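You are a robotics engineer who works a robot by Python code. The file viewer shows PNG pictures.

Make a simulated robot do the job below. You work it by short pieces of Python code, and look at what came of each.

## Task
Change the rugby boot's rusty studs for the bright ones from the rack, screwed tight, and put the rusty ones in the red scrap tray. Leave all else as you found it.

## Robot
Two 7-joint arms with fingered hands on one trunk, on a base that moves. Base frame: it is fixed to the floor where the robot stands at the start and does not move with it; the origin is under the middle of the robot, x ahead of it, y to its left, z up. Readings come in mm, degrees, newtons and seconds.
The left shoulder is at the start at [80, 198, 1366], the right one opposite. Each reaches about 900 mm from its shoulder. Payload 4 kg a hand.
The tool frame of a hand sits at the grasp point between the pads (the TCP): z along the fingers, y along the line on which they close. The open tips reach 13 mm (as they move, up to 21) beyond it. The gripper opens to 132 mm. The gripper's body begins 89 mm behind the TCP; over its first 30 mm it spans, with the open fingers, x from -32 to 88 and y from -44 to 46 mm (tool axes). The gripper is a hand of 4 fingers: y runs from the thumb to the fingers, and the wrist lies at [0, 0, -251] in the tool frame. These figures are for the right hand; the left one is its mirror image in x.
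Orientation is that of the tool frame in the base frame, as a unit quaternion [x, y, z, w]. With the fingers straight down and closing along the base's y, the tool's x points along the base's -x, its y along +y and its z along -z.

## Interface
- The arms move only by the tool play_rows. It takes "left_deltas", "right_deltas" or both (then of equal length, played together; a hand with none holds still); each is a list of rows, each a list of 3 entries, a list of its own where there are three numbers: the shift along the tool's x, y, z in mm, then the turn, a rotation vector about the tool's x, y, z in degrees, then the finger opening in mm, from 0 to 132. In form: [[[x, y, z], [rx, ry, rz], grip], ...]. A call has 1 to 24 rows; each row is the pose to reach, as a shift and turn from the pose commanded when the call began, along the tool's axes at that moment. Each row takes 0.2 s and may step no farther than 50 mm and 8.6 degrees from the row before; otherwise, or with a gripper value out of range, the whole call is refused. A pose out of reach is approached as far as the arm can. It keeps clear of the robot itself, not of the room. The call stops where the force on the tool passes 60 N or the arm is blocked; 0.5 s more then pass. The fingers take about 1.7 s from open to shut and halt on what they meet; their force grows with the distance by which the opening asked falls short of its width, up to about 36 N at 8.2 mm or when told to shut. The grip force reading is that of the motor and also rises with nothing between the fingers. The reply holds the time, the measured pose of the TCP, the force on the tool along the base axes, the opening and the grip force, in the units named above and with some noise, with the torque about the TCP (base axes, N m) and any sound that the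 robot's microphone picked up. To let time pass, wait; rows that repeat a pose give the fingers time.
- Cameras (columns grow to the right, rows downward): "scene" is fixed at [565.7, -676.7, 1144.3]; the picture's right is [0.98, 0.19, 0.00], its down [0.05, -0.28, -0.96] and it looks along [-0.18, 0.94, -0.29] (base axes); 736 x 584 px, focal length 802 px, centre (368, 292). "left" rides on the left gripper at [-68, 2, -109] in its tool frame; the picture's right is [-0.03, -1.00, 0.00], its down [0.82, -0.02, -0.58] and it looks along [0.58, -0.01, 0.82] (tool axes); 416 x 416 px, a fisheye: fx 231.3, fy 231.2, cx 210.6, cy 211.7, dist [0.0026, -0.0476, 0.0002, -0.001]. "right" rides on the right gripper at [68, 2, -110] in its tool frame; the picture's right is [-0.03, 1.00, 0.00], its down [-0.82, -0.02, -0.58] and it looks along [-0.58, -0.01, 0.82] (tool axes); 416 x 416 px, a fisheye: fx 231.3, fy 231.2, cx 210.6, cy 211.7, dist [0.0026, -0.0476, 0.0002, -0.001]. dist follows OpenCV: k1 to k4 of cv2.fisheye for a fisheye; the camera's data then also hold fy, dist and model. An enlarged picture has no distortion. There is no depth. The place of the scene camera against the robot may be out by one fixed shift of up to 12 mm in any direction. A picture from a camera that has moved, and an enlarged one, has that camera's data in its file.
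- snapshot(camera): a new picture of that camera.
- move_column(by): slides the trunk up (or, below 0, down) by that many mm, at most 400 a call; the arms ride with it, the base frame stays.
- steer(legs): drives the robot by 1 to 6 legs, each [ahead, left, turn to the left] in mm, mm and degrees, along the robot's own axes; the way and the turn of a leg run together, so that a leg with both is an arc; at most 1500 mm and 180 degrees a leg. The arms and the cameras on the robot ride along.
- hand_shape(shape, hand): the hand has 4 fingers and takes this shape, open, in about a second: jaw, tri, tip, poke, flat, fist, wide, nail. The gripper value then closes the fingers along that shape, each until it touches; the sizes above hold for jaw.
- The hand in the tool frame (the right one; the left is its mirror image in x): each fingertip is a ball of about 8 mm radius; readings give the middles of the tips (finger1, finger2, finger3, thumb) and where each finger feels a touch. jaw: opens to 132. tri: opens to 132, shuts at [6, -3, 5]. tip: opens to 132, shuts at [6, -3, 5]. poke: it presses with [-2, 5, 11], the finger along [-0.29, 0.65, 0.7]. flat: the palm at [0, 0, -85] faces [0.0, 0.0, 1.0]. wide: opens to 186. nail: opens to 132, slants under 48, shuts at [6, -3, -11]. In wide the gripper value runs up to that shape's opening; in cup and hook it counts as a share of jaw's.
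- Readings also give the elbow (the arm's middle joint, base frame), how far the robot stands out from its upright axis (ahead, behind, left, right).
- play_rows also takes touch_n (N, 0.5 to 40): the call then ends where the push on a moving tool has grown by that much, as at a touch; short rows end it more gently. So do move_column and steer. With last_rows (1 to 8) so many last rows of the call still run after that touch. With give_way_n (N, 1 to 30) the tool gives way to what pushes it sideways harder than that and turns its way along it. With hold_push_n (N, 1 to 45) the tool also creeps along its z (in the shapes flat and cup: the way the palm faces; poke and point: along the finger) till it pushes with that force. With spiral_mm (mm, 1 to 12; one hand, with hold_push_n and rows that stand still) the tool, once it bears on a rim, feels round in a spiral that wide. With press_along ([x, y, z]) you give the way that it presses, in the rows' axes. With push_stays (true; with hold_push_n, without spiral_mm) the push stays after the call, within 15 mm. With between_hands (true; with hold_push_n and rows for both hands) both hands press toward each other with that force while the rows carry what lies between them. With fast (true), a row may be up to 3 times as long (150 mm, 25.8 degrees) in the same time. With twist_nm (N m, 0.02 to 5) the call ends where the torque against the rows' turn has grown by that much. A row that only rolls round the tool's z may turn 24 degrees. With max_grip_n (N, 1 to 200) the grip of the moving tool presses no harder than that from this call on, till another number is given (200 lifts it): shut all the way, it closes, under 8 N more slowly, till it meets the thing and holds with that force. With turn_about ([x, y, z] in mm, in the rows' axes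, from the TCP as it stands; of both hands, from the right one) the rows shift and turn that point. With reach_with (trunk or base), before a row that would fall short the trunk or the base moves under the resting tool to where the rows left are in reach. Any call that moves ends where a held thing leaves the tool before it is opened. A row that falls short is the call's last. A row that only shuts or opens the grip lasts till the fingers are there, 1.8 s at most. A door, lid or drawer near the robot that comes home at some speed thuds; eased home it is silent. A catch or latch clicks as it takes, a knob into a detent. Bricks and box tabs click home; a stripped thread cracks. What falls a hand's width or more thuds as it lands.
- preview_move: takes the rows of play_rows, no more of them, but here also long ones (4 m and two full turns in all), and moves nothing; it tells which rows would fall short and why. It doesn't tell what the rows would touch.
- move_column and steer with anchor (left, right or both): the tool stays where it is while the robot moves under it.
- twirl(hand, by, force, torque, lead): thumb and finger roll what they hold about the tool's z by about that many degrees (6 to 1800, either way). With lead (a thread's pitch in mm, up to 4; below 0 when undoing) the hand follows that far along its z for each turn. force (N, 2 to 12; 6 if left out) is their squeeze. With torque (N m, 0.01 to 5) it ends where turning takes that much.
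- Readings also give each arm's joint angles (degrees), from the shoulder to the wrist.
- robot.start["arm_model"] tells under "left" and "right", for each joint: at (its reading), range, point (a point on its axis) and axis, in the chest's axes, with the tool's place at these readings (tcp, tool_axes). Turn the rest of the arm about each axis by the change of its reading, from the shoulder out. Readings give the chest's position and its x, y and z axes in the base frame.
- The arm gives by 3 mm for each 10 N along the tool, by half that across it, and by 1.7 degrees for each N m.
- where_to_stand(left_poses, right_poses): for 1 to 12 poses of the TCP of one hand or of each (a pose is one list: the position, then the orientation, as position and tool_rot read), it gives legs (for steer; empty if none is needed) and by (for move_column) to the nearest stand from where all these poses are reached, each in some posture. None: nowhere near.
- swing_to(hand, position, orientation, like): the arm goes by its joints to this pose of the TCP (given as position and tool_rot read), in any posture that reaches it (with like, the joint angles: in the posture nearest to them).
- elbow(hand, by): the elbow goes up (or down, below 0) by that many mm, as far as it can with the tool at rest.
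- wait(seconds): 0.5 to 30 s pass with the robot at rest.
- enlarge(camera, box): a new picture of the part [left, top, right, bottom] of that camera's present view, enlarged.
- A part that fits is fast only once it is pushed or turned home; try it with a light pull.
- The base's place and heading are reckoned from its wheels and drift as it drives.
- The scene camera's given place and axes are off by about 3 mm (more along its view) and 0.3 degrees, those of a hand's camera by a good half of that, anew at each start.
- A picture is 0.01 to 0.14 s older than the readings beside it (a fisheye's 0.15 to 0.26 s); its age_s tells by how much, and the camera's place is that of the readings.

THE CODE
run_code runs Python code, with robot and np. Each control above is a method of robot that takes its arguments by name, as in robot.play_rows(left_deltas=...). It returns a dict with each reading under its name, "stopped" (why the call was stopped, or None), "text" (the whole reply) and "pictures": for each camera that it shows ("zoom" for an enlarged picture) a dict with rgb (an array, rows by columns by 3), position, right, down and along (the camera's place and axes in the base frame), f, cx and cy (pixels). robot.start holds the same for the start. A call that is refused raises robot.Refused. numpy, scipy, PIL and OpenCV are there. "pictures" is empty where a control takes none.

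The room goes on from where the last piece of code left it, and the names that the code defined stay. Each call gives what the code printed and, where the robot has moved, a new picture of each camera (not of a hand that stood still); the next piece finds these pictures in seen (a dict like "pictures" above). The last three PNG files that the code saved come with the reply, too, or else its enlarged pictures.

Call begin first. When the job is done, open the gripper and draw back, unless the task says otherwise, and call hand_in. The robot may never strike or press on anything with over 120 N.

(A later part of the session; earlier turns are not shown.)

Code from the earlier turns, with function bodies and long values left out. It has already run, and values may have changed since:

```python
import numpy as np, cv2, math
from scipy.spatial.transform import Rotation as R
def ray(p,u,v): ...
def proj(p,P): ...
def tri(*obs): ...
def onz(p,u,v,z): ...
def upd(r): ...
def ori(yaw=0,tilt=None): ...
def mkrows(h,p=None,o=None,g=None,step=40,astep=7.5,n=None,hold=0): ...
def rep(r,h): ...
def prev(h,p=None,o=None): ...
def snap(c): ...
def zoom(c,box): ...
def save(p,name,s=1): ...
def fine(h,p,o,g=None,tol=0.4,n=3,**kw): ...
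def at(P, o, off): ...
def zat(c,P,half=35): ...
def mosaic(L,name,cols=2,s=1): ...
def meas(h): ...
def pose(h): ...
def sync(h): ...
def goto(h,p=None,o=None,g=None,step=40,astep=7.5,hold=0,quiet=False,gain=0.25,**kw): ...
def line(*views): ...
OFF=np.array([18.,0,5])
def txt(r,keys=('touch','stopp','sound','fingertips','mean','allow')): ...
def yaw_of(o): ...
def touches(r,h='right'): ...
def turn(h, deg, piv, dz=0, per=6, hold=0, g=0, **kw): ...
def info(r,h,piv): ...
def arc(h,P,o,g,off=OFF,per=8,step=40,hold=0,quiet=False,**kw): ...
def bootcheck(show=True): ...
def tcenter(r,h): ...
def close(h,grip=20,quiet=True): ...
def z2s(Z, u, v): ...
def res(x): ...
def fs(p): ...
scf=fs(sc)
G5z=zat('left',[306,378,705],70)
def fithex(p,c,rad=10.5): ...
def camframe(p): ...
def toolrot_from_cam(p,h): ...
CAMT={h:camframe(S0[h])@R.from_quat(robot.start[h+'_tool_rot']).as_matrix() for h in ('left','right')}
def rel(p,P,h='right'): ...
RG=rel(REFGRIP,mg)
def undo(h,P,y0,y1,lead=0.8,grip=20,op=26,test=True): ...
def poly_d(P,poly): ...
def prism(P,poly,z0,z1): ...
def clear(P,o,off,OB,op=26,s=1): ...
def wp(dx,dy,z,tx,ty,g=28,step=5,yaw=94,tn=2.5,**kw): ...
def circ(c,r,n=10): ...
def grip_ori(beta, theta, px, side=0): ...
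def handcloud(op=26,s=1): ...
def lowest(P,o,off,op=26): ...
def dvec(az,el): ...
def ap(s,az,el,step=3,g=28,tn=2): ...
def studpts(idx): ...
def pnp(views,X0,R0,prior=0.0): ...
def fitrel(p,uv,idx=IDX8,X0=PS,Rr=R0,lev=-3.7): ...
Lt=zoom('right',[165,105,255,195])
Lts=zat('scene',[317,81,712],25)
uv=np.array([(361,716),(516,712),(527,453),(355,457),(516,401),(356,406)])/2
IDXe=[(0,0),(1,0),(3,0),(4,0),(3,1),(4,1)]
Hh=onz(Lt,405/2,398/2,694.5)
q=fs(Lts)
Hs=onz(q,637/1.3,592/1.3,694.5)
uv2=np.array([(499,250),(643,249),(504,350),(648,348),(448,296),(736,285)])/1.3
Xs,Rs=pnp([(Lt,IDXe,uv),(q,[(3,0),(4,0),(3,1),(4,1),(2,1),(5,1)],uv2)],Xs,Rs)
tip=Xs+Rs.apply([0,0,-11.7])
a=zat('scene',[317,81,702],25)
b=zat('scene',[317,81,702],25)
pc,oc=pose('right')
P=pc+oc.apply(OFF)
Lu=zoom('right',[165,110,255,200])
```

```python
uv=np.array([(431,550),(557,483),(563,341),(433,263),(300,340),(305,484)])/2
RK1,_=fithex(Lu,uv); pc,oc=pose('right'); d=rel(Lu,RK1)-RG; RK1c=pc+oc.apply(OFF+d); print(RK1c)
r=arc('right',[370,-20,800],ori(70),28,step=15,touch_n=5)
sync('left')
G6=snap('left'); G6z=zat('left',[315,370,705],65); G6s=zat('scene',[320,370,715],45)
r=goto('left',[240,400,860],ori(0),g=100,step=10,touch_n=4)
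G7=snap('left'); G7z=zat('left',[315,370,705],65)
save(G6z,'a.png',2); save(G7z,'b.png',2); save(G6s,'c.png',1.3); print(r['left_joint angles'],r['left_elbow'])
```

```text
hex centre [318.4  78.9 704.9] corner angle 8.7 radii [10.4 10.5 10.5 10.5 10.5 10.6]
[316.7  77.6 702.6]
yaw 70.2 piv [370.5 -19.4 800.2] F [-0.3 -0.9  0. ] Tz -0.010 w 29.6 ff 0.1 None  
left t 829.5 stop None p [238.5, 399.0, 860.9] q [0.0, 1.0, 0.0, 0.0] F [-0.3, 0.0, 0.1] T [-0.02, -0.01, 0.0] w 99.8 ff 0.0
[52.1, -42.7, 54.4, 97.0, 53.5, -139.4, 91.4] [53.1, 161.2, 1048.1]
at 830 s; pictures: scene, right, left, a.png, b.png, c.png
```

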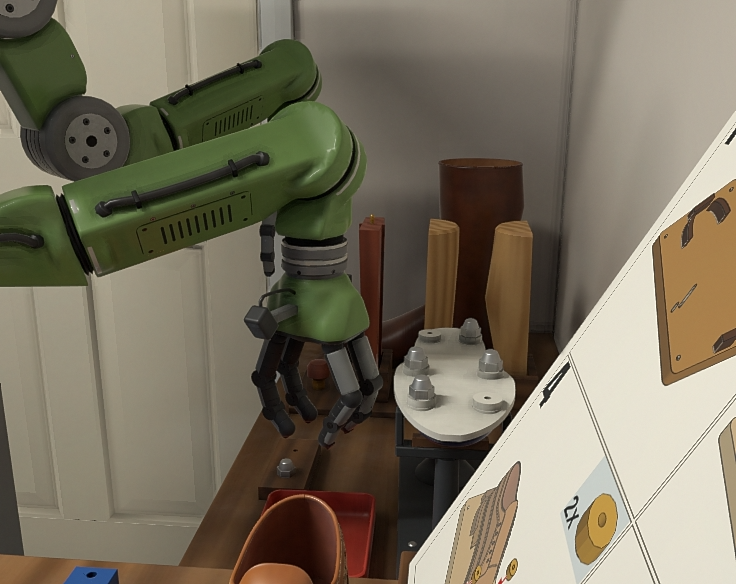

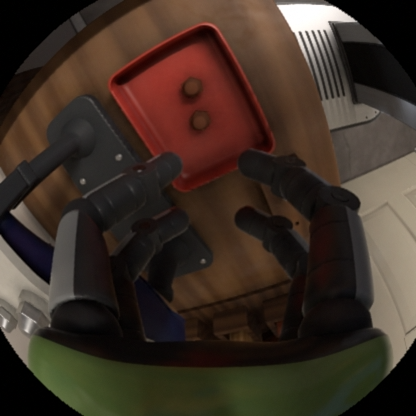

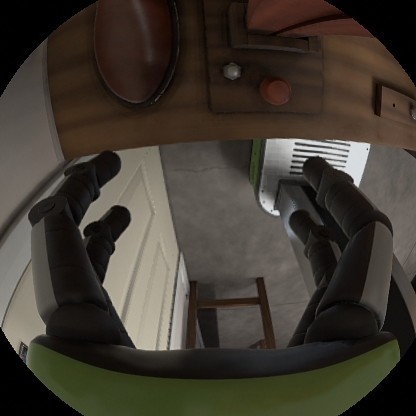

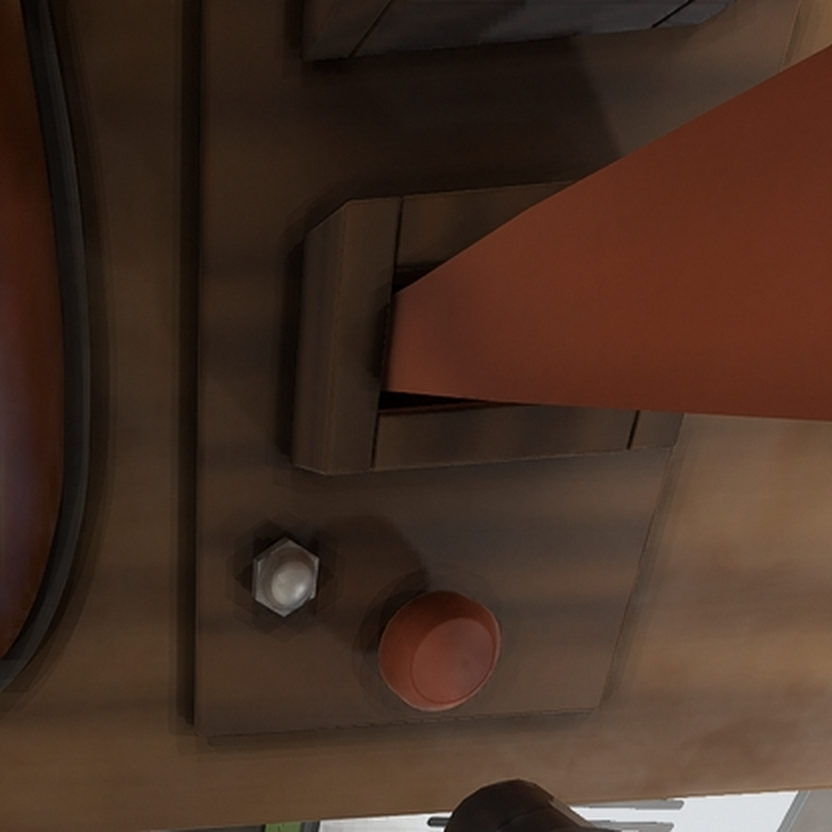

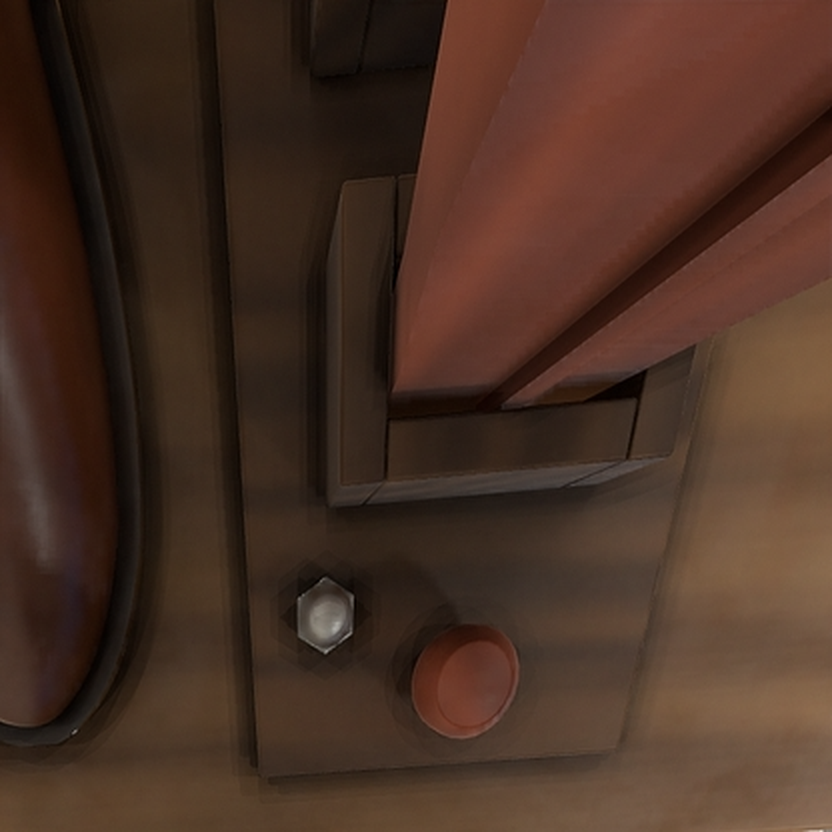

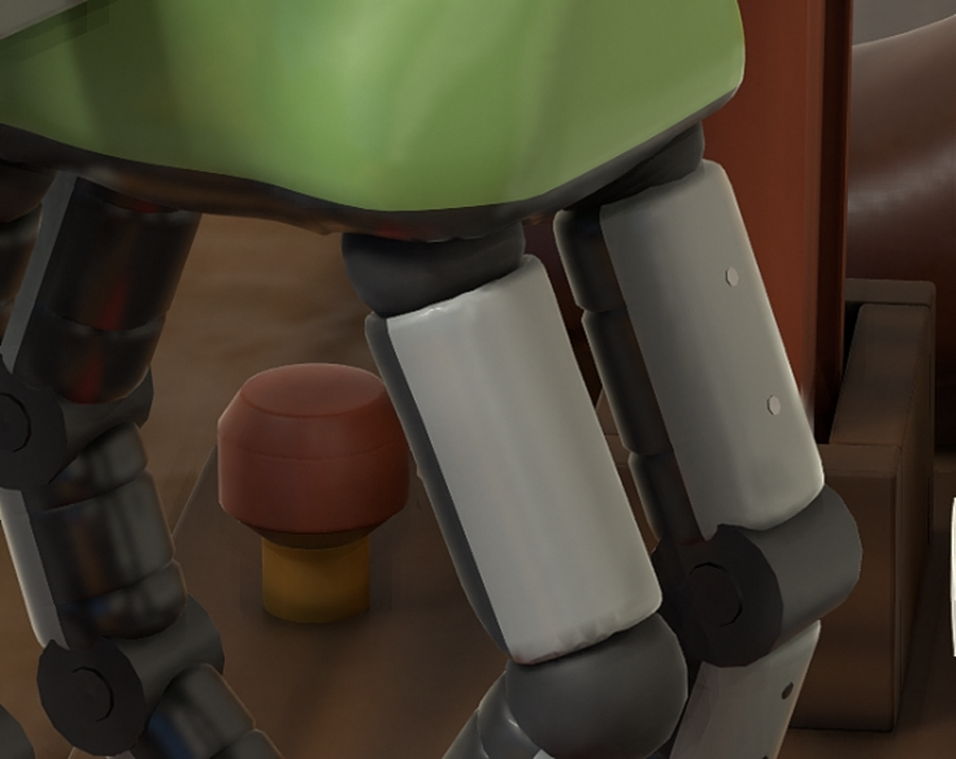

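```python
h_=lambda p,u,v:(p,u/2,v/2)
print('box NL',tri(h_(G6z,327,473),h_(G7z,342,485),h_(G5z,363,484)))
print('box NR',tri(h_(G6z,675,446),h_(G7z,673,456),(scf,352,372)))
print('box FL',tri(h_(G6z,348,202),h_(G7z,343,183),h_(G5z,370,320)))
print('knob',tri(h_(G6z,454,660),h_(G7z,477,684),h_(G5z,456,612),(fs(G6s),312/1.3,390/1.3)))
print('knob rim',[onz(G7z,u/2,v/2,720) for u,v in ((412,685),(520,675),(470,624),(460,738))])
print('stud',tri(h_(G6z,286,577),h_(G7z,326,614),h_(G5z,347,557),(scf,337.3,368)))
L1,a1=fithex(G7z,np.array([(326,575),(355,596),(353,635),(325,654),(297,633),(298,594)])/2)
print(onz(G7z,325.7/2,614.5/2,699.7),onz(G6z,286/2,577/2,699.7))
print('wedge',[onz(G5z,u/2,v/2,933) for u,v in ((533,457),(556,275),(738,466),(773,465))], [onz(G7z,u/2,v/2,736) for u,v in ((391,395),(490,393))])
print('toe',[onz(G7z,u/2,v/2,690).round(0) for u,v in ((60,0),(130,350),(140,500),(128,620),(78,733),(0,745))])
print('board',[onz(G7z,u/2,v/2,688).round(0) for u,v in ((215,0),(258,770),(618,750))])
```

```text
box NL (array([334.9, 379.9, 734.7]), array([1.3, 1.1, 2.1]))
box NR (array([344.7, 291. , 732.9]), array([0.8, 1.4, 2. ]))
box FL (array([384.7, 385.1, 738.9]), array([1.8, 1. , 1.9]))
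knob (array([288.9, 331.2, 727.2]), array([0.9, 1.7, 3. , 1.2]))
knob rim [array([288.1, 348.9, 720. ]), array([291.8, 313.7, 720. ]), array([305.2, 333.2, 720. ]), array([272.7, 329.6, 720. ])]
stud (array([305.9, 378.6, 700.6]), array([1.1, 1.3, 2.2, 0.2]))
hex centre [306.4 378.8 713.8] corner angle 1.6 radii [10.3 10.3 10.8 10.6 10.3 10.7]
[306.5 377.5 699.7] [306.9 378.6 699.7]
wedge [array([345.8, 381.8, 933. ]), array([370.9, 384.4, 933. ]), array([345.2, 343.2, 933. ]), array([345.5, 336.7, 933. ])] [array([352.5, 368.2, 736. ]), array([353.5, 343. , 736. ])]
toe [array([427., 452., 690.]), array([369., 440., 690.]), array([336., 440., 690.]), array([303., 447., 690.]), array([267., 469., 690.]), array([262., 500., 690.])]
board [array([429., 415., 688.]), array([255., 399., 688.]), array([266., 257., 688.])]
at 830 s; pictures: none, as the robot has not moved
```

```python
OB1={'box':([(335,380),(344.7,291),(394,296),(385,385)],688,737),'wedge':([(346,383),(345,337),(354,296),(385,298),(374,386)],736,945),
 'knob':(circ((289,331.3),17.8,14),703,728),'collar':(circ((289,331.3),10),688,703),
 'toe':([(262,500),(267,469),(303,447),(336,440),(369,440),(427,452),(560,460),(560,560),(262,540)],680,730),
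 'instep':([(340,455),(427,455),(560,460),(560,560),(340,540)],680,790),'wood':([(425,395),(430,290),(560,300),(555,400)],688,940),
 'wall':([(0,560),(800,600),(800,800),(0,800)],0,2000)}
PL1=np.array([306.3,378.4,698.0])
for px in (-18,18):
    for yaw in (2,62,122,182,242,302):
        best=[]
        for dy in (-6,0,6):
          for tx in range(-12,13,3):
            for ty in range(-12,13,3):
                o=ori(yaw+dy,[tx,ty,0]); c=clear(PL1,o,[px,0,5],OB1,op=27,s=-1)
                best.append((min(c.values())-0.3*math.hypot(tx,ty)-0.2*abs(dy),dy,tx,ty,{a:b for a,b in c.items() if b<12}))
        best.sort(key=lambda b:-b[0]); print(px,yaw,best[0][1:],'| upright',{a:b for a,b in clear(PL1,ori(yaw),[px,0,5],OB1,op=27,s=-1).items() if b<12})
```

```text
-18 2 (0, -12, -3, {'wedge': 9.4, 'knob': -3.1, 'collar': 11.0, 'toe': 2.2}) | upright {'wedge': -16.8, 'knob': -7.6, 'collar': 6.2}
-18 62 (-6, 3, -9, {'box': -6.2, 'wedge': -3.7, 'knob': -5.9, 'collar': -1.4}) | upright {'box': -14.1, 'wedge': -13.6, 'knob': -2.3, 'collar': 2.5}
-18 122 (6, -3, -3, {'box': -20.6, 'wedge': -18.1, 'knob': -15.0, 'collar': 1.4}) | upright {'box': -25.7, 'wedge': -24.2, 'knob': -18.5, 'collar': -2.7}
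-18 182 (-6, -6, -3, {'box': -10.8, 'wedge': -8.8, 'knob': -8.0, 'collar': 8.3, 'toe': 6.2}) | upright {'box': -14.7, 'wedge': -24.4, 'knob': -6.3, 'collar': 7.2, 'toe': 8.2}
-18 242 (-6, -12, -12, {'box': -4.0, 'wedge': -2.6, 'toe': 5.1}) | upright {'box': -14.1, 'wedge': -13.6}
-18 302 (0, 0, -6, {'box': 6.2, 'wedge': 5.8, 'knob': 4.5, 'toe': 3.9}) | upright {'box': 5.9, 'wedge': -7.8, 'knob': 3.9, 'toe': 2.8}
18 2 (-6, -3, -6, {'box': -10.7, 'wedge': -9.2, 'knob': -9.8, 'collar': 6.5, 'toe': 10.5}) | upright {'box': -14.7, 'wedge': -24.4, 'knob': -6.3, 'collar': 7.2, 'toe': 8.2, 'wood': 7.3}
18 62 (-6, -12, -12, {'box': -4.0, 'wedge': -2.6, 'toe': 5.1, 'instep': 5.5}) | upright {'box': -14.1, 'wedge': -13.6}
18 122 (0, 0, -3, {'box': 6.0, 'wedge': 5.3, 'knob': 4.2, 'toe': 3.5}) | upright {'box': 5.9, 'wedge': 1.0, 'knob': 3.9, 'toe': 2.8}
18 182 (0, -12, -3, {'knob': -3.1, 'collar': 11.0, 'toe': 2.2}) | upright {'wedge': 1.6, 'knob': -7.6, 'collar': 6.2}
18 242 (-6, 3, -9, {'box': -6.2, 'wedge': -3.7, 'knob': -5.9, 'collar': -1.4}) | upright {'box': -14.1, 'wedge': -13.6, 'knob': -2.3, 'collar': 2.5}
18 302 (6, 0, -3, {'box': -21.2, 'wedge': -19.9, 'knob': -15.9, 'collar': -0.4}) | upright {'box': -25.7, 'wedge': -24.2, 'knob': -18.5, 'collar': -2.7}
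at 830 s; pictures: none, as the robot has not moved
```

```python
OFL=np.array([-18.,0,5])
res_=[]
for yaw in (-66,-64,-62,-60,-58):
    for tx in (-6,-4,-2,0,2):
        for ty in (-10,-8,-7,-6,-5):
            o=ori(yaw,[tx,ty,0]); ax=-o.apply([0,0,1]); cs={}
            for s in (0,5,10,20,30,45,60,90,130,180):
                c=clear(PL1+s*ax+[0,0,0.6],o,OFL,OB1,op=27,s=-1)
                for a,b in c.items(): cs[a]=min(cs.get(a,99),b)
            sc_=min(cs['knob']-4,cs['box'],cs['wedge'],cs['toe'])-0.1*math.hypot(tx,ty)-0.1*abs(yaw+58)
            res_.append((sc_,yaw,tx,ty,{a:b for a,b in cs.items() if b<14}))
res_.sort(key=lambda b:-b[0]); [print(b) for b in res_[:6]]
_,yaw,tx,ty,_=res_[0]; oL=ori(yaw,[tx,ty,0]); axL=-oL.apply([0,0,1])
prev('left',at(PL1+150*axL,oL,OFL),oL); prev('left',at(PL1,oL,OFL),oL)
```

```text
(2.3801960972814427, -64, -2, -10, {'box': 4.0, 'wedge': 8.1, 'knob': 8.8, 'toe': 4.1})
(2.3753788748764677, -64, -2, -8, {'box': 3.9, 'wedge': 7.7, 'knob': 8.7, 'toe': 3.8})
(2.3719890110719484, -64, -2, -7, {'box': 3.8, 'wedge': 7.6, 'knob': 8.6, 'toe': 3.7})
(2.367544467966324, -64, -2, -6, {'box': 3.7, 'wedge': 7.5, 'knob': 8.5, 'toe': 3.6, 'instep': 13.8})
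(2.3614835192865495, -64, -2, -5, {'box': 3.6, 'wedge': 7.1, 'knob': 8.4, 'toe': 3.5, 'instep': 13.4})
(2.275378874876468, -62, -2, -8, {'box': 4.7, 'wedge': 9.2, 'knob': 7.5, 'toe': 3.5})
every row is in reach
left fingertips at the last pose, as now bent (base frame): [[330.0, 409.0, 854.0], [315.0, 442.0, 850.0], [212.0, 391.0, 833.0], [227.0, 358.0, 838.0]]
every row is in reach
left fingertips at the last pose, as now bent (base frame): [[357.0, 404.0, 706.0], [341.0, 437.0, 702.0], [239.0, 385.0, 686.0], [254.0, 353.0, 691.0]]
at 830 s; pictures: scene
```

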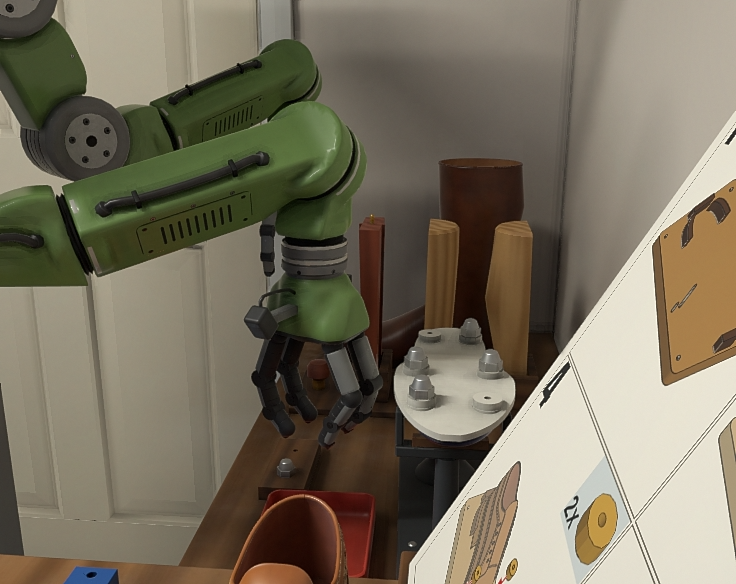

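```python
r=arc('right',[380,-60,930],ori(70),28,step=20,quiet=True)
r=arc('right',[520,-70,930],ori(70),28,step=20)
oL=ori(-63,[-2,-5,0]); axL=-oL.apply([0,0,1])
r=arc('left',None,None,28,off=OFL,hold=8,quiet=True)
r=arc('left',[255,385,855],ori(-63),28,off=OFL,touch_n=4)
r=arc('left',PL1+150*axL,oL,28,off=OFL,step=8,touch_n=3)
r=arc('left',PL1+100*axL,oL,28,off=OFL,step=4,touch_n=2)
print(r['left_joint angles'])
M1=zat('left',PL1,30); save(M1,'a.png',2); save(zoom('scene',[250,180,450,400]),'b.png')
```

```text
yaw 70.2 piv [520.  -68.6 930.9] F [ 1.   0.5 -0.5] Tz -0.024 w 30.0 ff 0.0 None  
yaw -63.0 piv [253.8 384.7 855.7] F [-0.5 -0.5  0.4] Tz 0.002 w 27.6 ff 0.1 None  
yaw -63.3 piv [291.8 384.8 847.9] F [-0.2 -0.2 -0.5] Tz -0.015 w 27.6 ff 0.0 None  
yaw -63.3 piv [296.2 382.4 797.8] F [ 0.4 -0.5  0.4] Tz -0.002 w 27.6 ff 0.0 None  
[48.7, -28.6, 34.8, 97.4, 50.4, -126.9, 24.4]
at 844 s; pictures: scene, right, left, a.png, b.png
```

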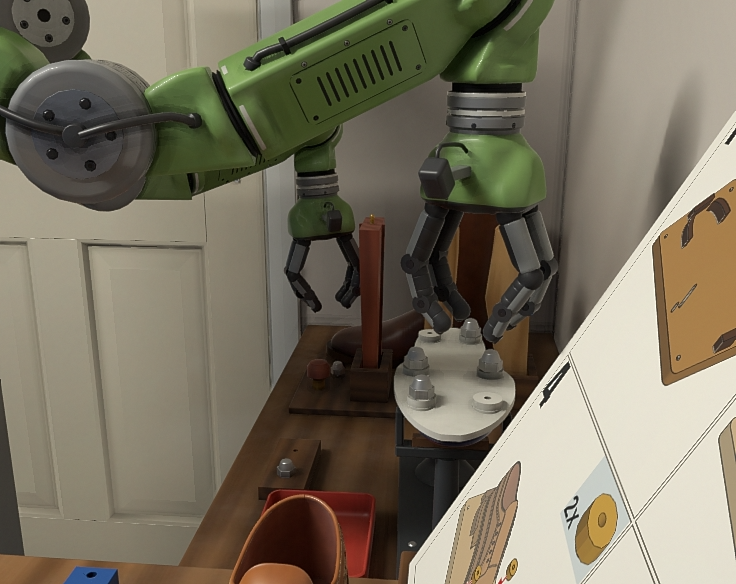

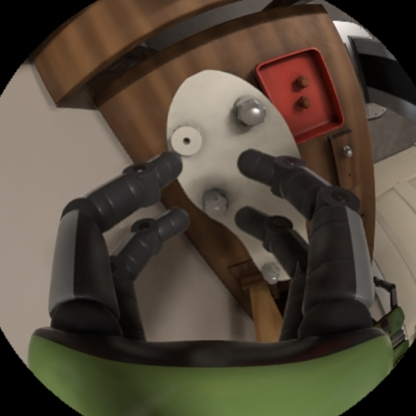

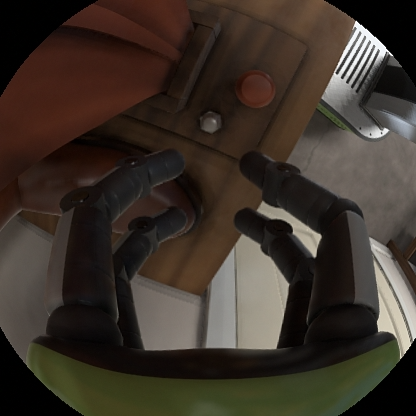

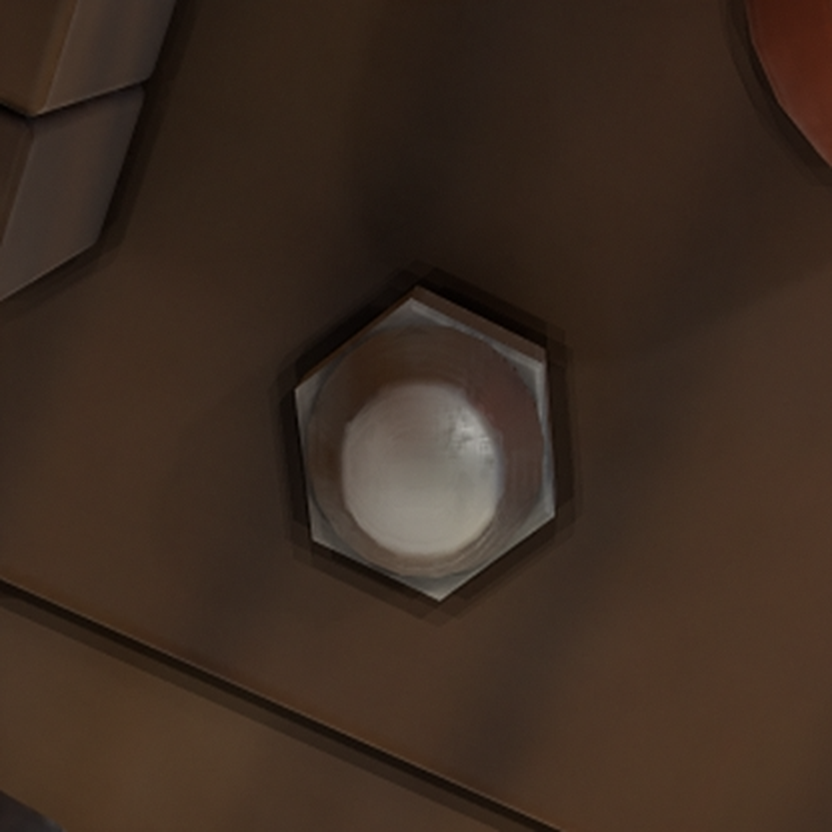

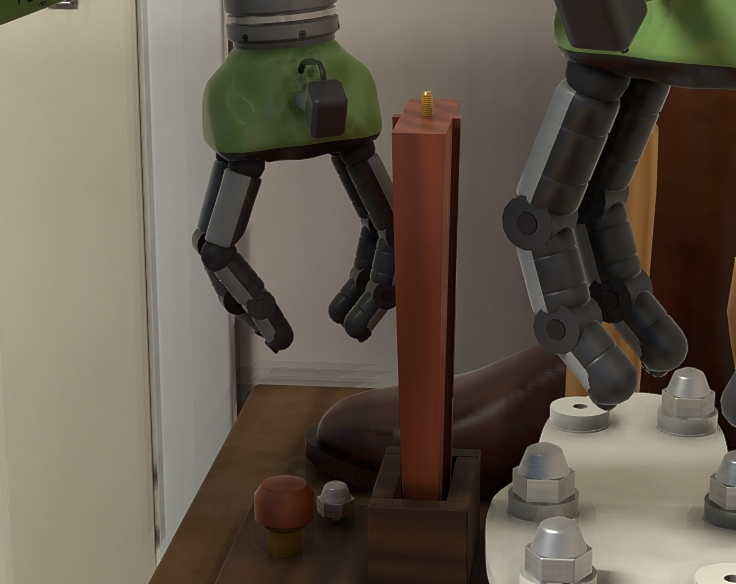

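```python
uv=np.array([(440,601),(555,516),(545,364),(411,297),(294,391),(313,540)])/2
fithex(M1,uv); print(onz(M1,*uv.mean(0),699.7))
r=arc('left',PL1+70*axL,oL,28,off=OFL,step=3,touch_n=2)
M2a=zoom('left',[160,100,260,200])
r=arc('left',PL1+40*axL,oL,28,off=OFL,step=2,touch_n=2)
M2=zoom('left',[160,100,260,200]); save(M2,'a.png',2); save(zoom('scene',[280,300,400,400]),'b.png'); save(M2a,'c.png')
```

```text
hex centre [306.5 377.  706.6] corner angle 4.4 radii [10.5 10.5 10.6 10.5 10.5 10.5]
[306.4 378.  699.7]
yaw -63.3 piv [299.9 383.2 767.9] F [-0.6  0.6  0.3] Tz 0.025 w 27.6 ff 0.1 None  
yaw -63.3 piv [302.9 378.7 738.1] F [ 0.1 -0.6  0.6] Tz -0.037 w 27.6 ff 0.0 None
at 850 s; pictures: scene, left, a.png, b.png, c.png
```

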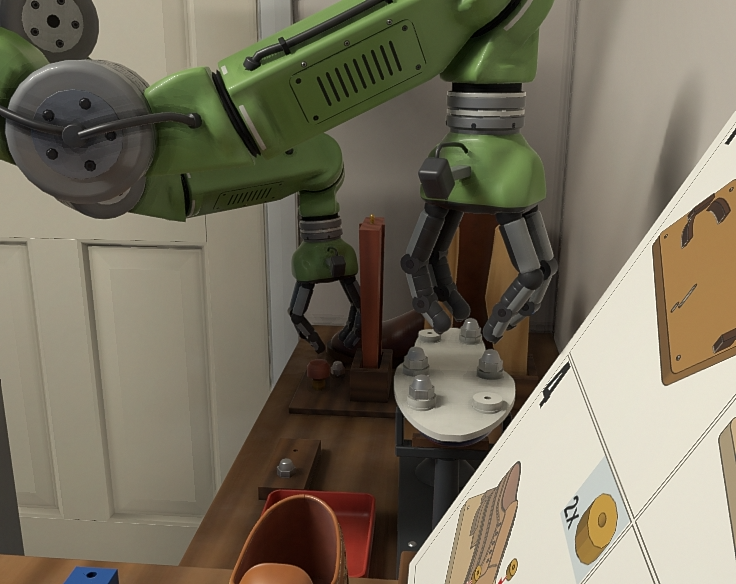

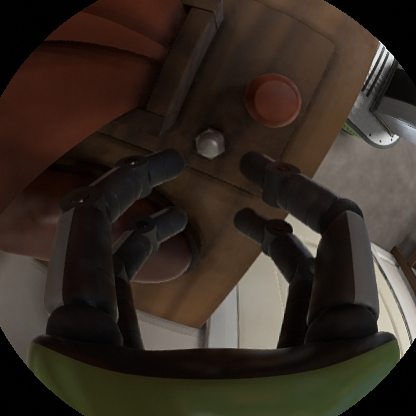

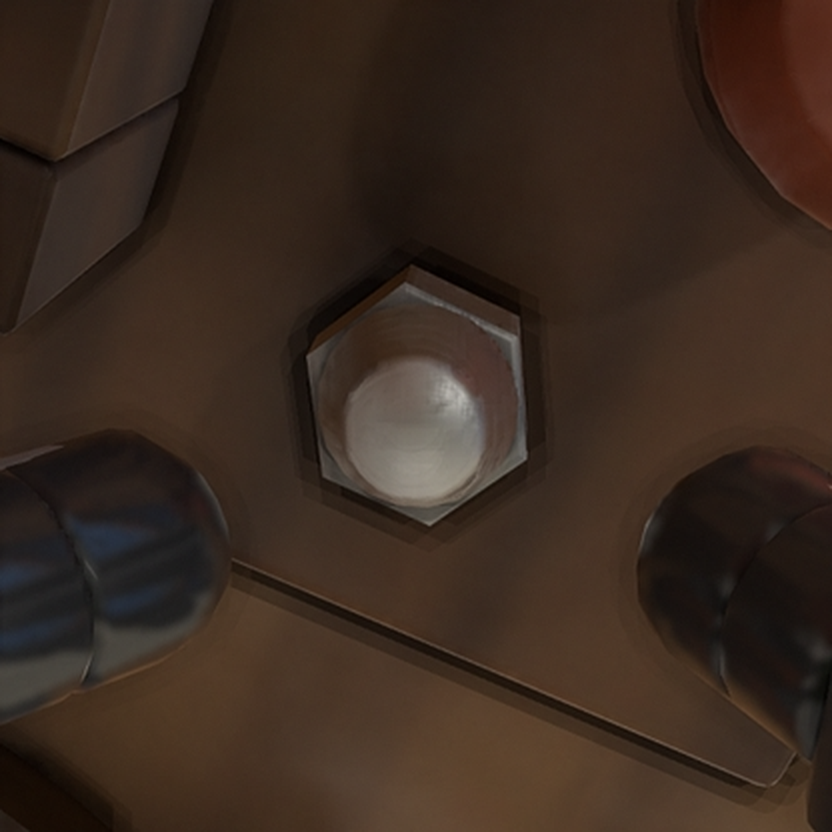

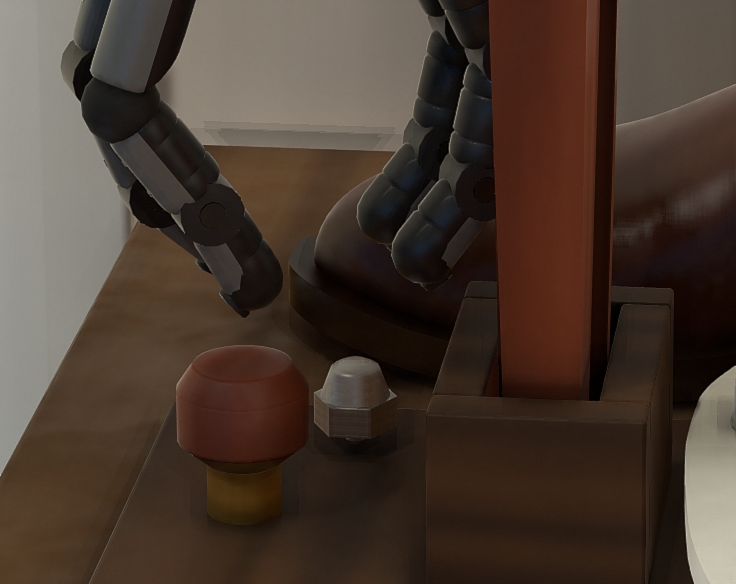

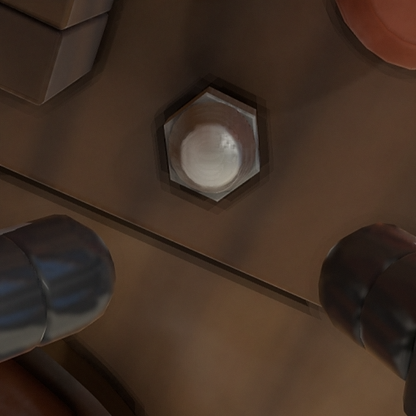

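```python
def tdir(p,u,v,h): o,d=ray(p,u,v); return CAMT[h].T@(camframe(p)@d)
d1=tdir(M2,118/2,543/2,'left'); d2=tdir(M2,751/2,560/2,'left')
for zz in (114,115):
    a=d1*zz/d1[2]; b=d2*zz/d2[2]; print(a,b,(a+b)/2,np.linalg.norm(a-b))
RGL=(d1*114/d1[2]+d2*114/d2[2])/2   # tips' middle relative to the left camera
uv=np.array([(429,526),(527,459),(519,335),(406,282),(306,354),(322,478)])/2
m,a_=fithex(M2,uv); m2=onz(M2,*uv.mean(0),699.7)
pc,oc=pose('left')
for mm in (m,m2):
    d=rel(M2,mm,'left')-RGL; print(d,'hex top in commanded frame',pc+oc.apply(OFL+d))
```

```text
[ 48.9  20.4 114. ] [ 49.1 -24.5 114. ] [ 49.   -2.1 114. ] 44.83511586154677
[ 49.4  20.5 115. ] [ 49.6 -24.7 115. ] [ 49.5  -2.1 115. ] 45.22840635156034
hex centre [304.8 377.9 706.4] corner angle 4.2 radii [10.5 10.5 10.6 10.4 10.5 10.6]
[ 0.7  1.3 32.2] hex top in commanded frame [306.5 379.7 705.8]
[ 2.7  1.3 38.8] hex top in commanded frame [306.1 381.3 699.1]
at 850 s; pictures: none, as the robot has not moved
```

```python
PL1[:2]=[306.2,380.3]
r=arc('left',PL1+28*axL,oL,28,off=OFL,step=1.2,touch_n=1.5)
if not r['stopped']: r=arc('left',PL1+17*axL,oL,28,off=OFL,step=1.0,touch_n=1.5)
M3=zoom('left',[160,100,260,200]); save(M3,'a.png',2); save(zoom('scene',[290,320,380,400]),'b.png'); save(zoom('left',[150,60,330,240]),'c.png',1.6)
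```

```text
yaw -63.3 piv [301.6 380.4 725.9] F [ 0.   0.4 -0.7] Tz -0.033 w 27.6 ff 0.1 None  
yaw -63.3 piv [304.4 381.3 715.8] F [ 0.7 -0.1 -0.4] Tz -0.000 w 27.6 ff 0.1 None
at 856 s; pictures: scene, left, a.png, b.png, c.png
```

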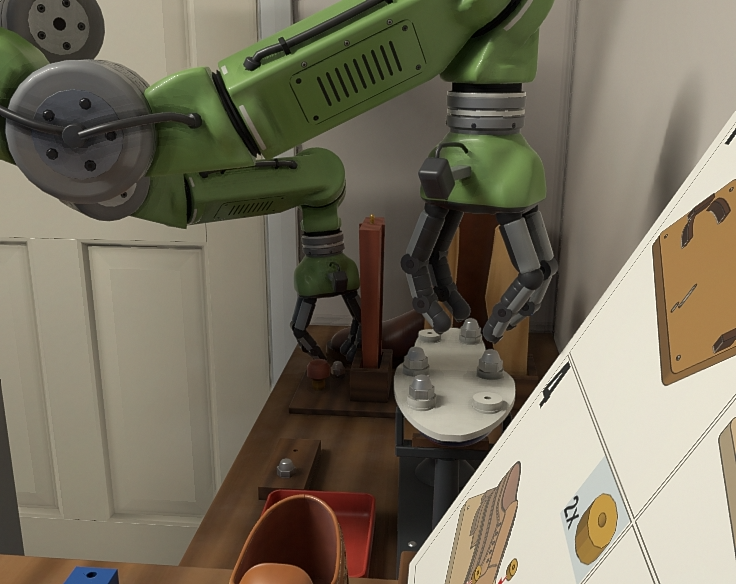

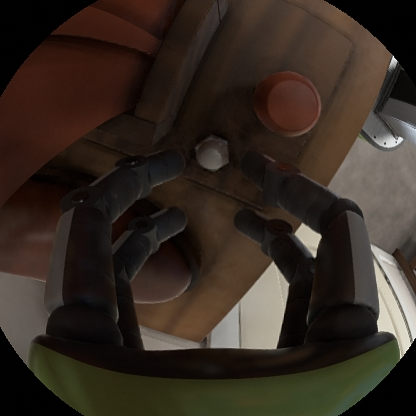

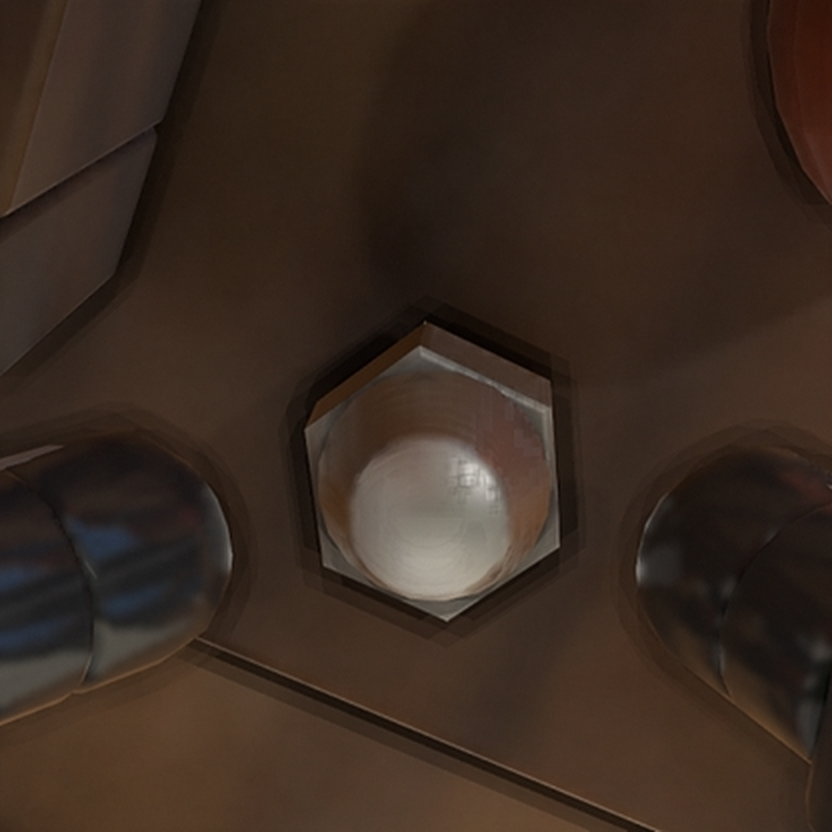

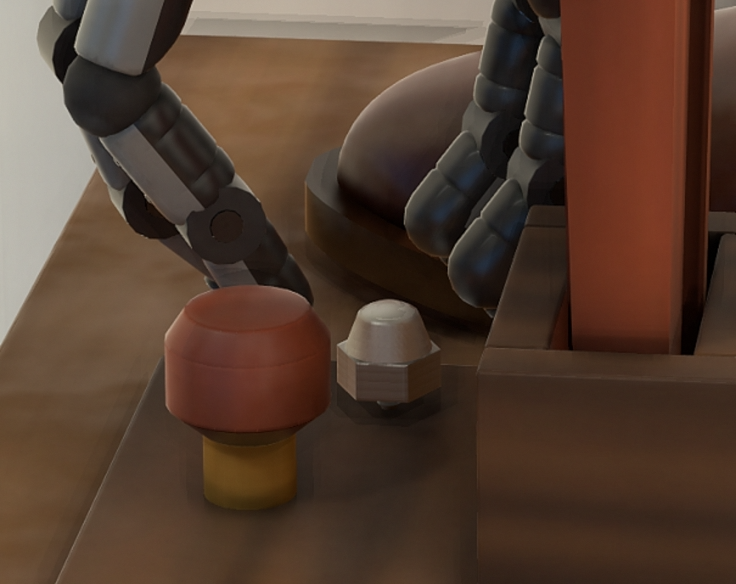

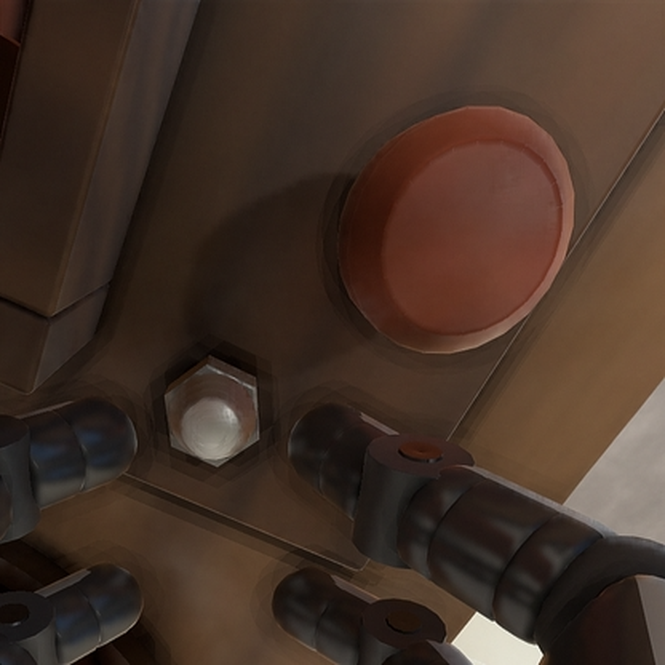

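```python
uv=np.array([(447,621),(560,546),(551,409),(420,345),(304,430),(323,566)])/2
m,a_=fithex(M3,uv); m2=onz(M3,*uv.mean(0),700.5)
pc,oc=pose('left')
for mm in (m,m2):
    d=rel(M3,mm,'left')-RGL; print(d,'hex top in commanded frame',pc+oc.apply(OFL+d))
r=arc('left',PL1+6*axL,oL,28,off=OFL,step=0.8,touch_n=1.5)
if not r['stopped']: r=arc('left',PL1-3*axL,oL,28,off=OFL,step=0.5,touch_n=1.3)
M4=zoom('left',[160,100,260,200]); save(M4,'a.png',2); save(zoom('scene',[290,320,380,400]),'b.png')
```

```text
hex centre [305.4 379.  705.8] corner angle 4.3 radii [10.5 10.5 10.5 10.5 10.5 10.5]
[-1.   0.1  9.3] hex top in commanded frame [306.  379.8 705.9]
[ 0.8 -0.  14.5] hex top in commanded frame [305.6 381.2 700.6]
yaw -63.3 piv [306.  380.3 703.9] F [ 0.7  0.3 -0.1] Tz -0.054 w 27.6 ff 0.0 None  
yaw -63.3 piv [305.8 380.7 703.4] F [0.1 0.4 0.7] Tz -0.005 w 27.6 ff 0.1 [None, None, [16.7, -21.4, 14.0], None] stopped in row 3 (left hand): the force on the tool changed by as much as was asked; the commanded pose now lies on the row's line, as far along as the tool got
at 860 s; pictures: scene, left, a.png, b.png
```

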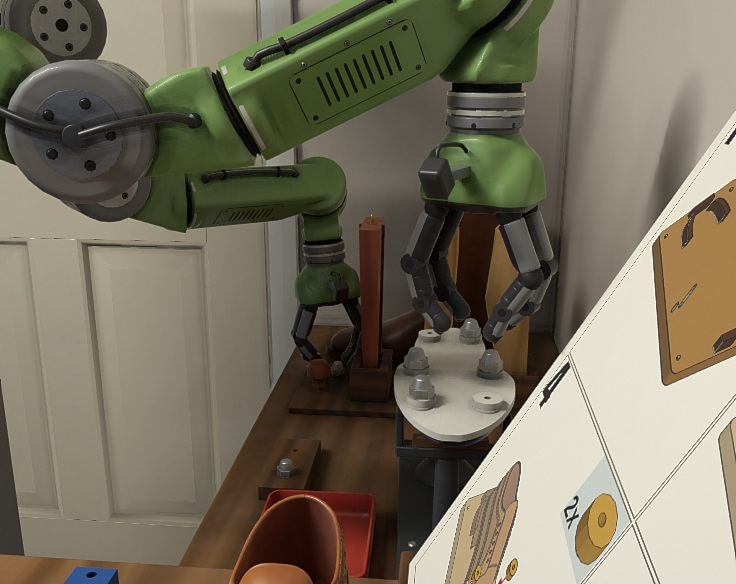

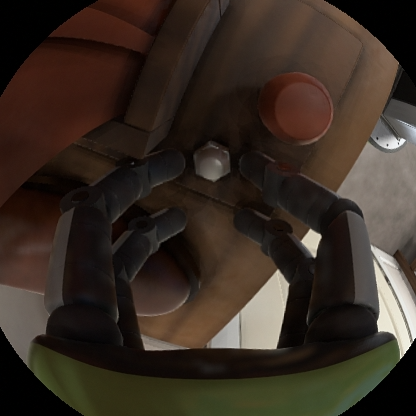

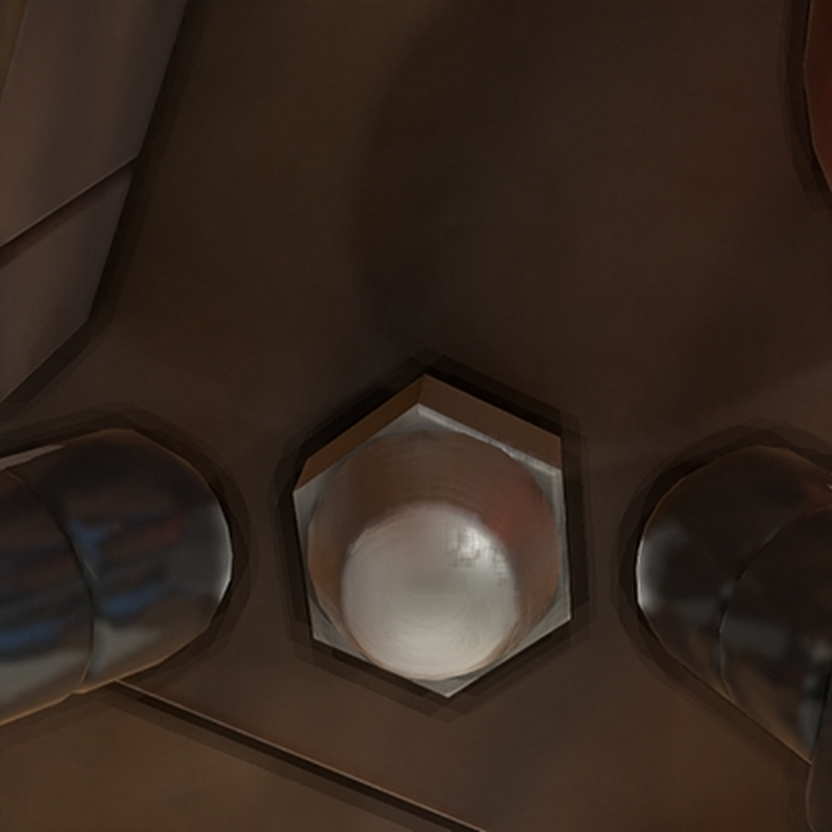

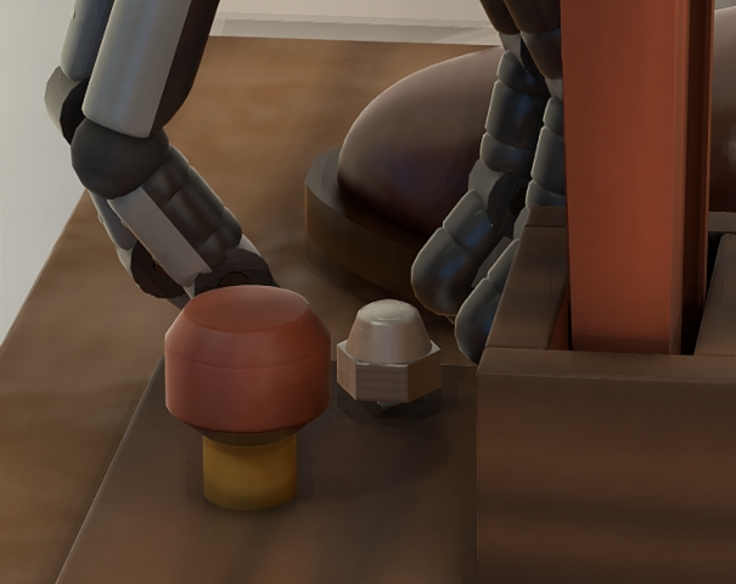

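```python
pc,oc=pose('left'); P=pc+oc.apply(OFL)
oL2=ori(-62,[1,-4.5,0]); print(clear(P+[0,0,-2],oL2,OFL,OB1,op=27,s=-1))
r=arc('left',P+[0,0,0.3],oL2,28,off=OFL,per=0.7,touch_n=1.5)
r=arc('left',P+[0,-0.3,-4],oL2,28,off=OFL,step=0.4,touch_n=1.3)
M5=zoom('left',[160,100,260,200]); save(M5,'a.png',2)
```

```text
{'box': 6.4, 'wedge': 6.6, 'knob': 8.8, 'collar': 18.7, 'toe': 3.5, 'instep': 13.9, 'wood': 70.4, 'wall': 128.0}
yaw -62.0 piv [305.7 381.5 703.1] F [-0.2 -0.5  0.2] Tz -0.022 w 27.6 ff 0.0 None  
yaw -62.0 piv [305.7 380.3 701.6] F [ 0.1 -0.9  0.2] Tz 0.016 w 27.6 ff 0.1 None stopped in row 11 (left hand): the force on the tool changed by as much as was asked; the commanded pose now lies on the row's line, as far along as the tool got
at 864 s; pictures: scene, a.png
```

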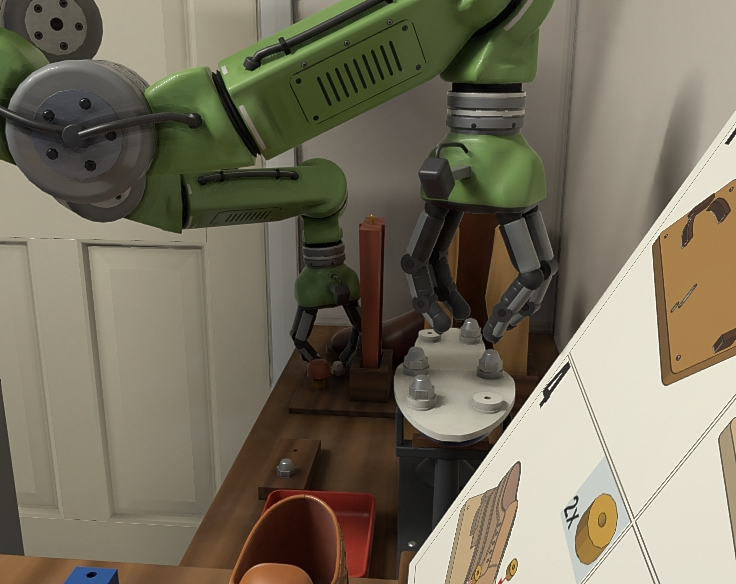

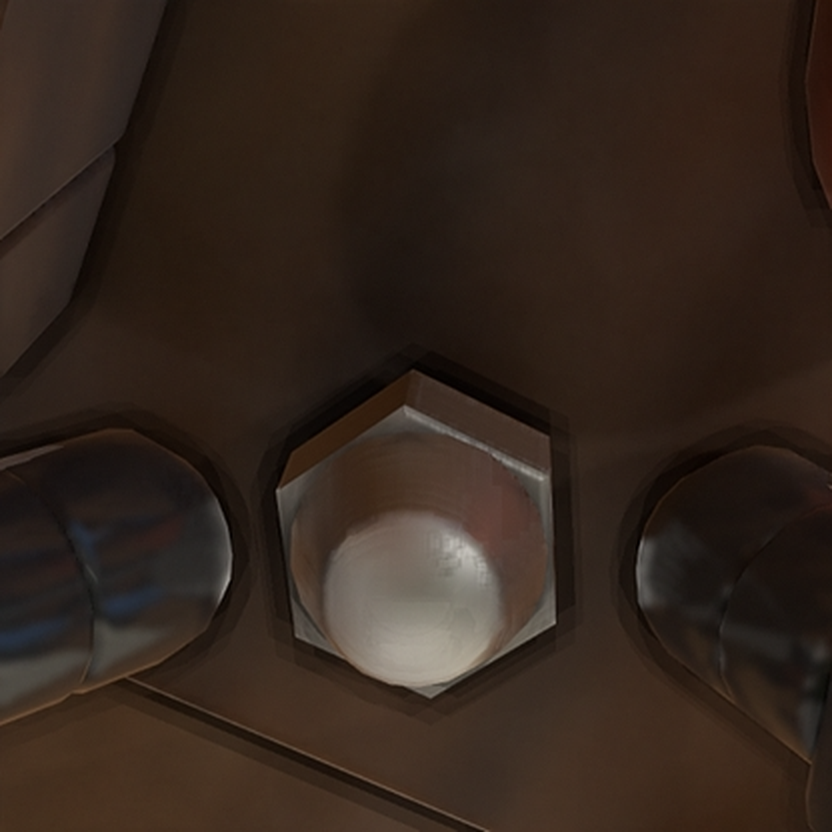

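```python
pc,oc=pose('left'); P=pc+oc.apply(OFL)+oc.apply([0,1.1,0])+[0,0,0.5]
r=arc('left',P,oL2,23,off=OFL,hold=3)
for i in range(6):
    r=arc('left',None,None,0,off=OFL,hold=2,max_grip_n=5,quiet=True)
    if r['left_finger_force']>3.3 and tcenter(r,'left') is not None and i>1: break
r=arc('left',None,None,0,off=OFL,hold=3,max_grip_n=10)
ims=[zoom('left',[160,100,260,200])]
axL2=-oL2.apply([0,0,1])
if tcenter(r,'left') is not None:
    r=arc('left',P+7*axL2,oL2,0,off=OFL,step=1,touch_n=2.5,hold=2)
ims.append(zoom('left',[160,100,260,200])); mosaic(ims,'a.png',s=1.6); save(zoom('scene',[290,320,380,400]),'b.png')
```

```text
yaw -62.0 piv [307.6 380.1 701.9] F [-0.1 -0.1  0. ] Tz -0.028 w 22.0 ff 0.0 None  
yaw -62.0 piv [305.9 380.6 702.3] F [-0.   0.2  0.3] Tz -0.022 w 10.5 ff 10.4 [[-18.7, 8.6, 3.2], None, None, [-17.6, -9.7, 4.9]]  
yaw -62.0 piv [305.4 380.7 709.1] F [-0.1 -0.6 -0.5] Tz 0.018 w 10.5 ff 10.0 [[-19.4, 7.9, 3.7], None, None, [-18.6, -9.7, 4.3]]
at 871 s; pictures: scene, left, a.png, b.png
```

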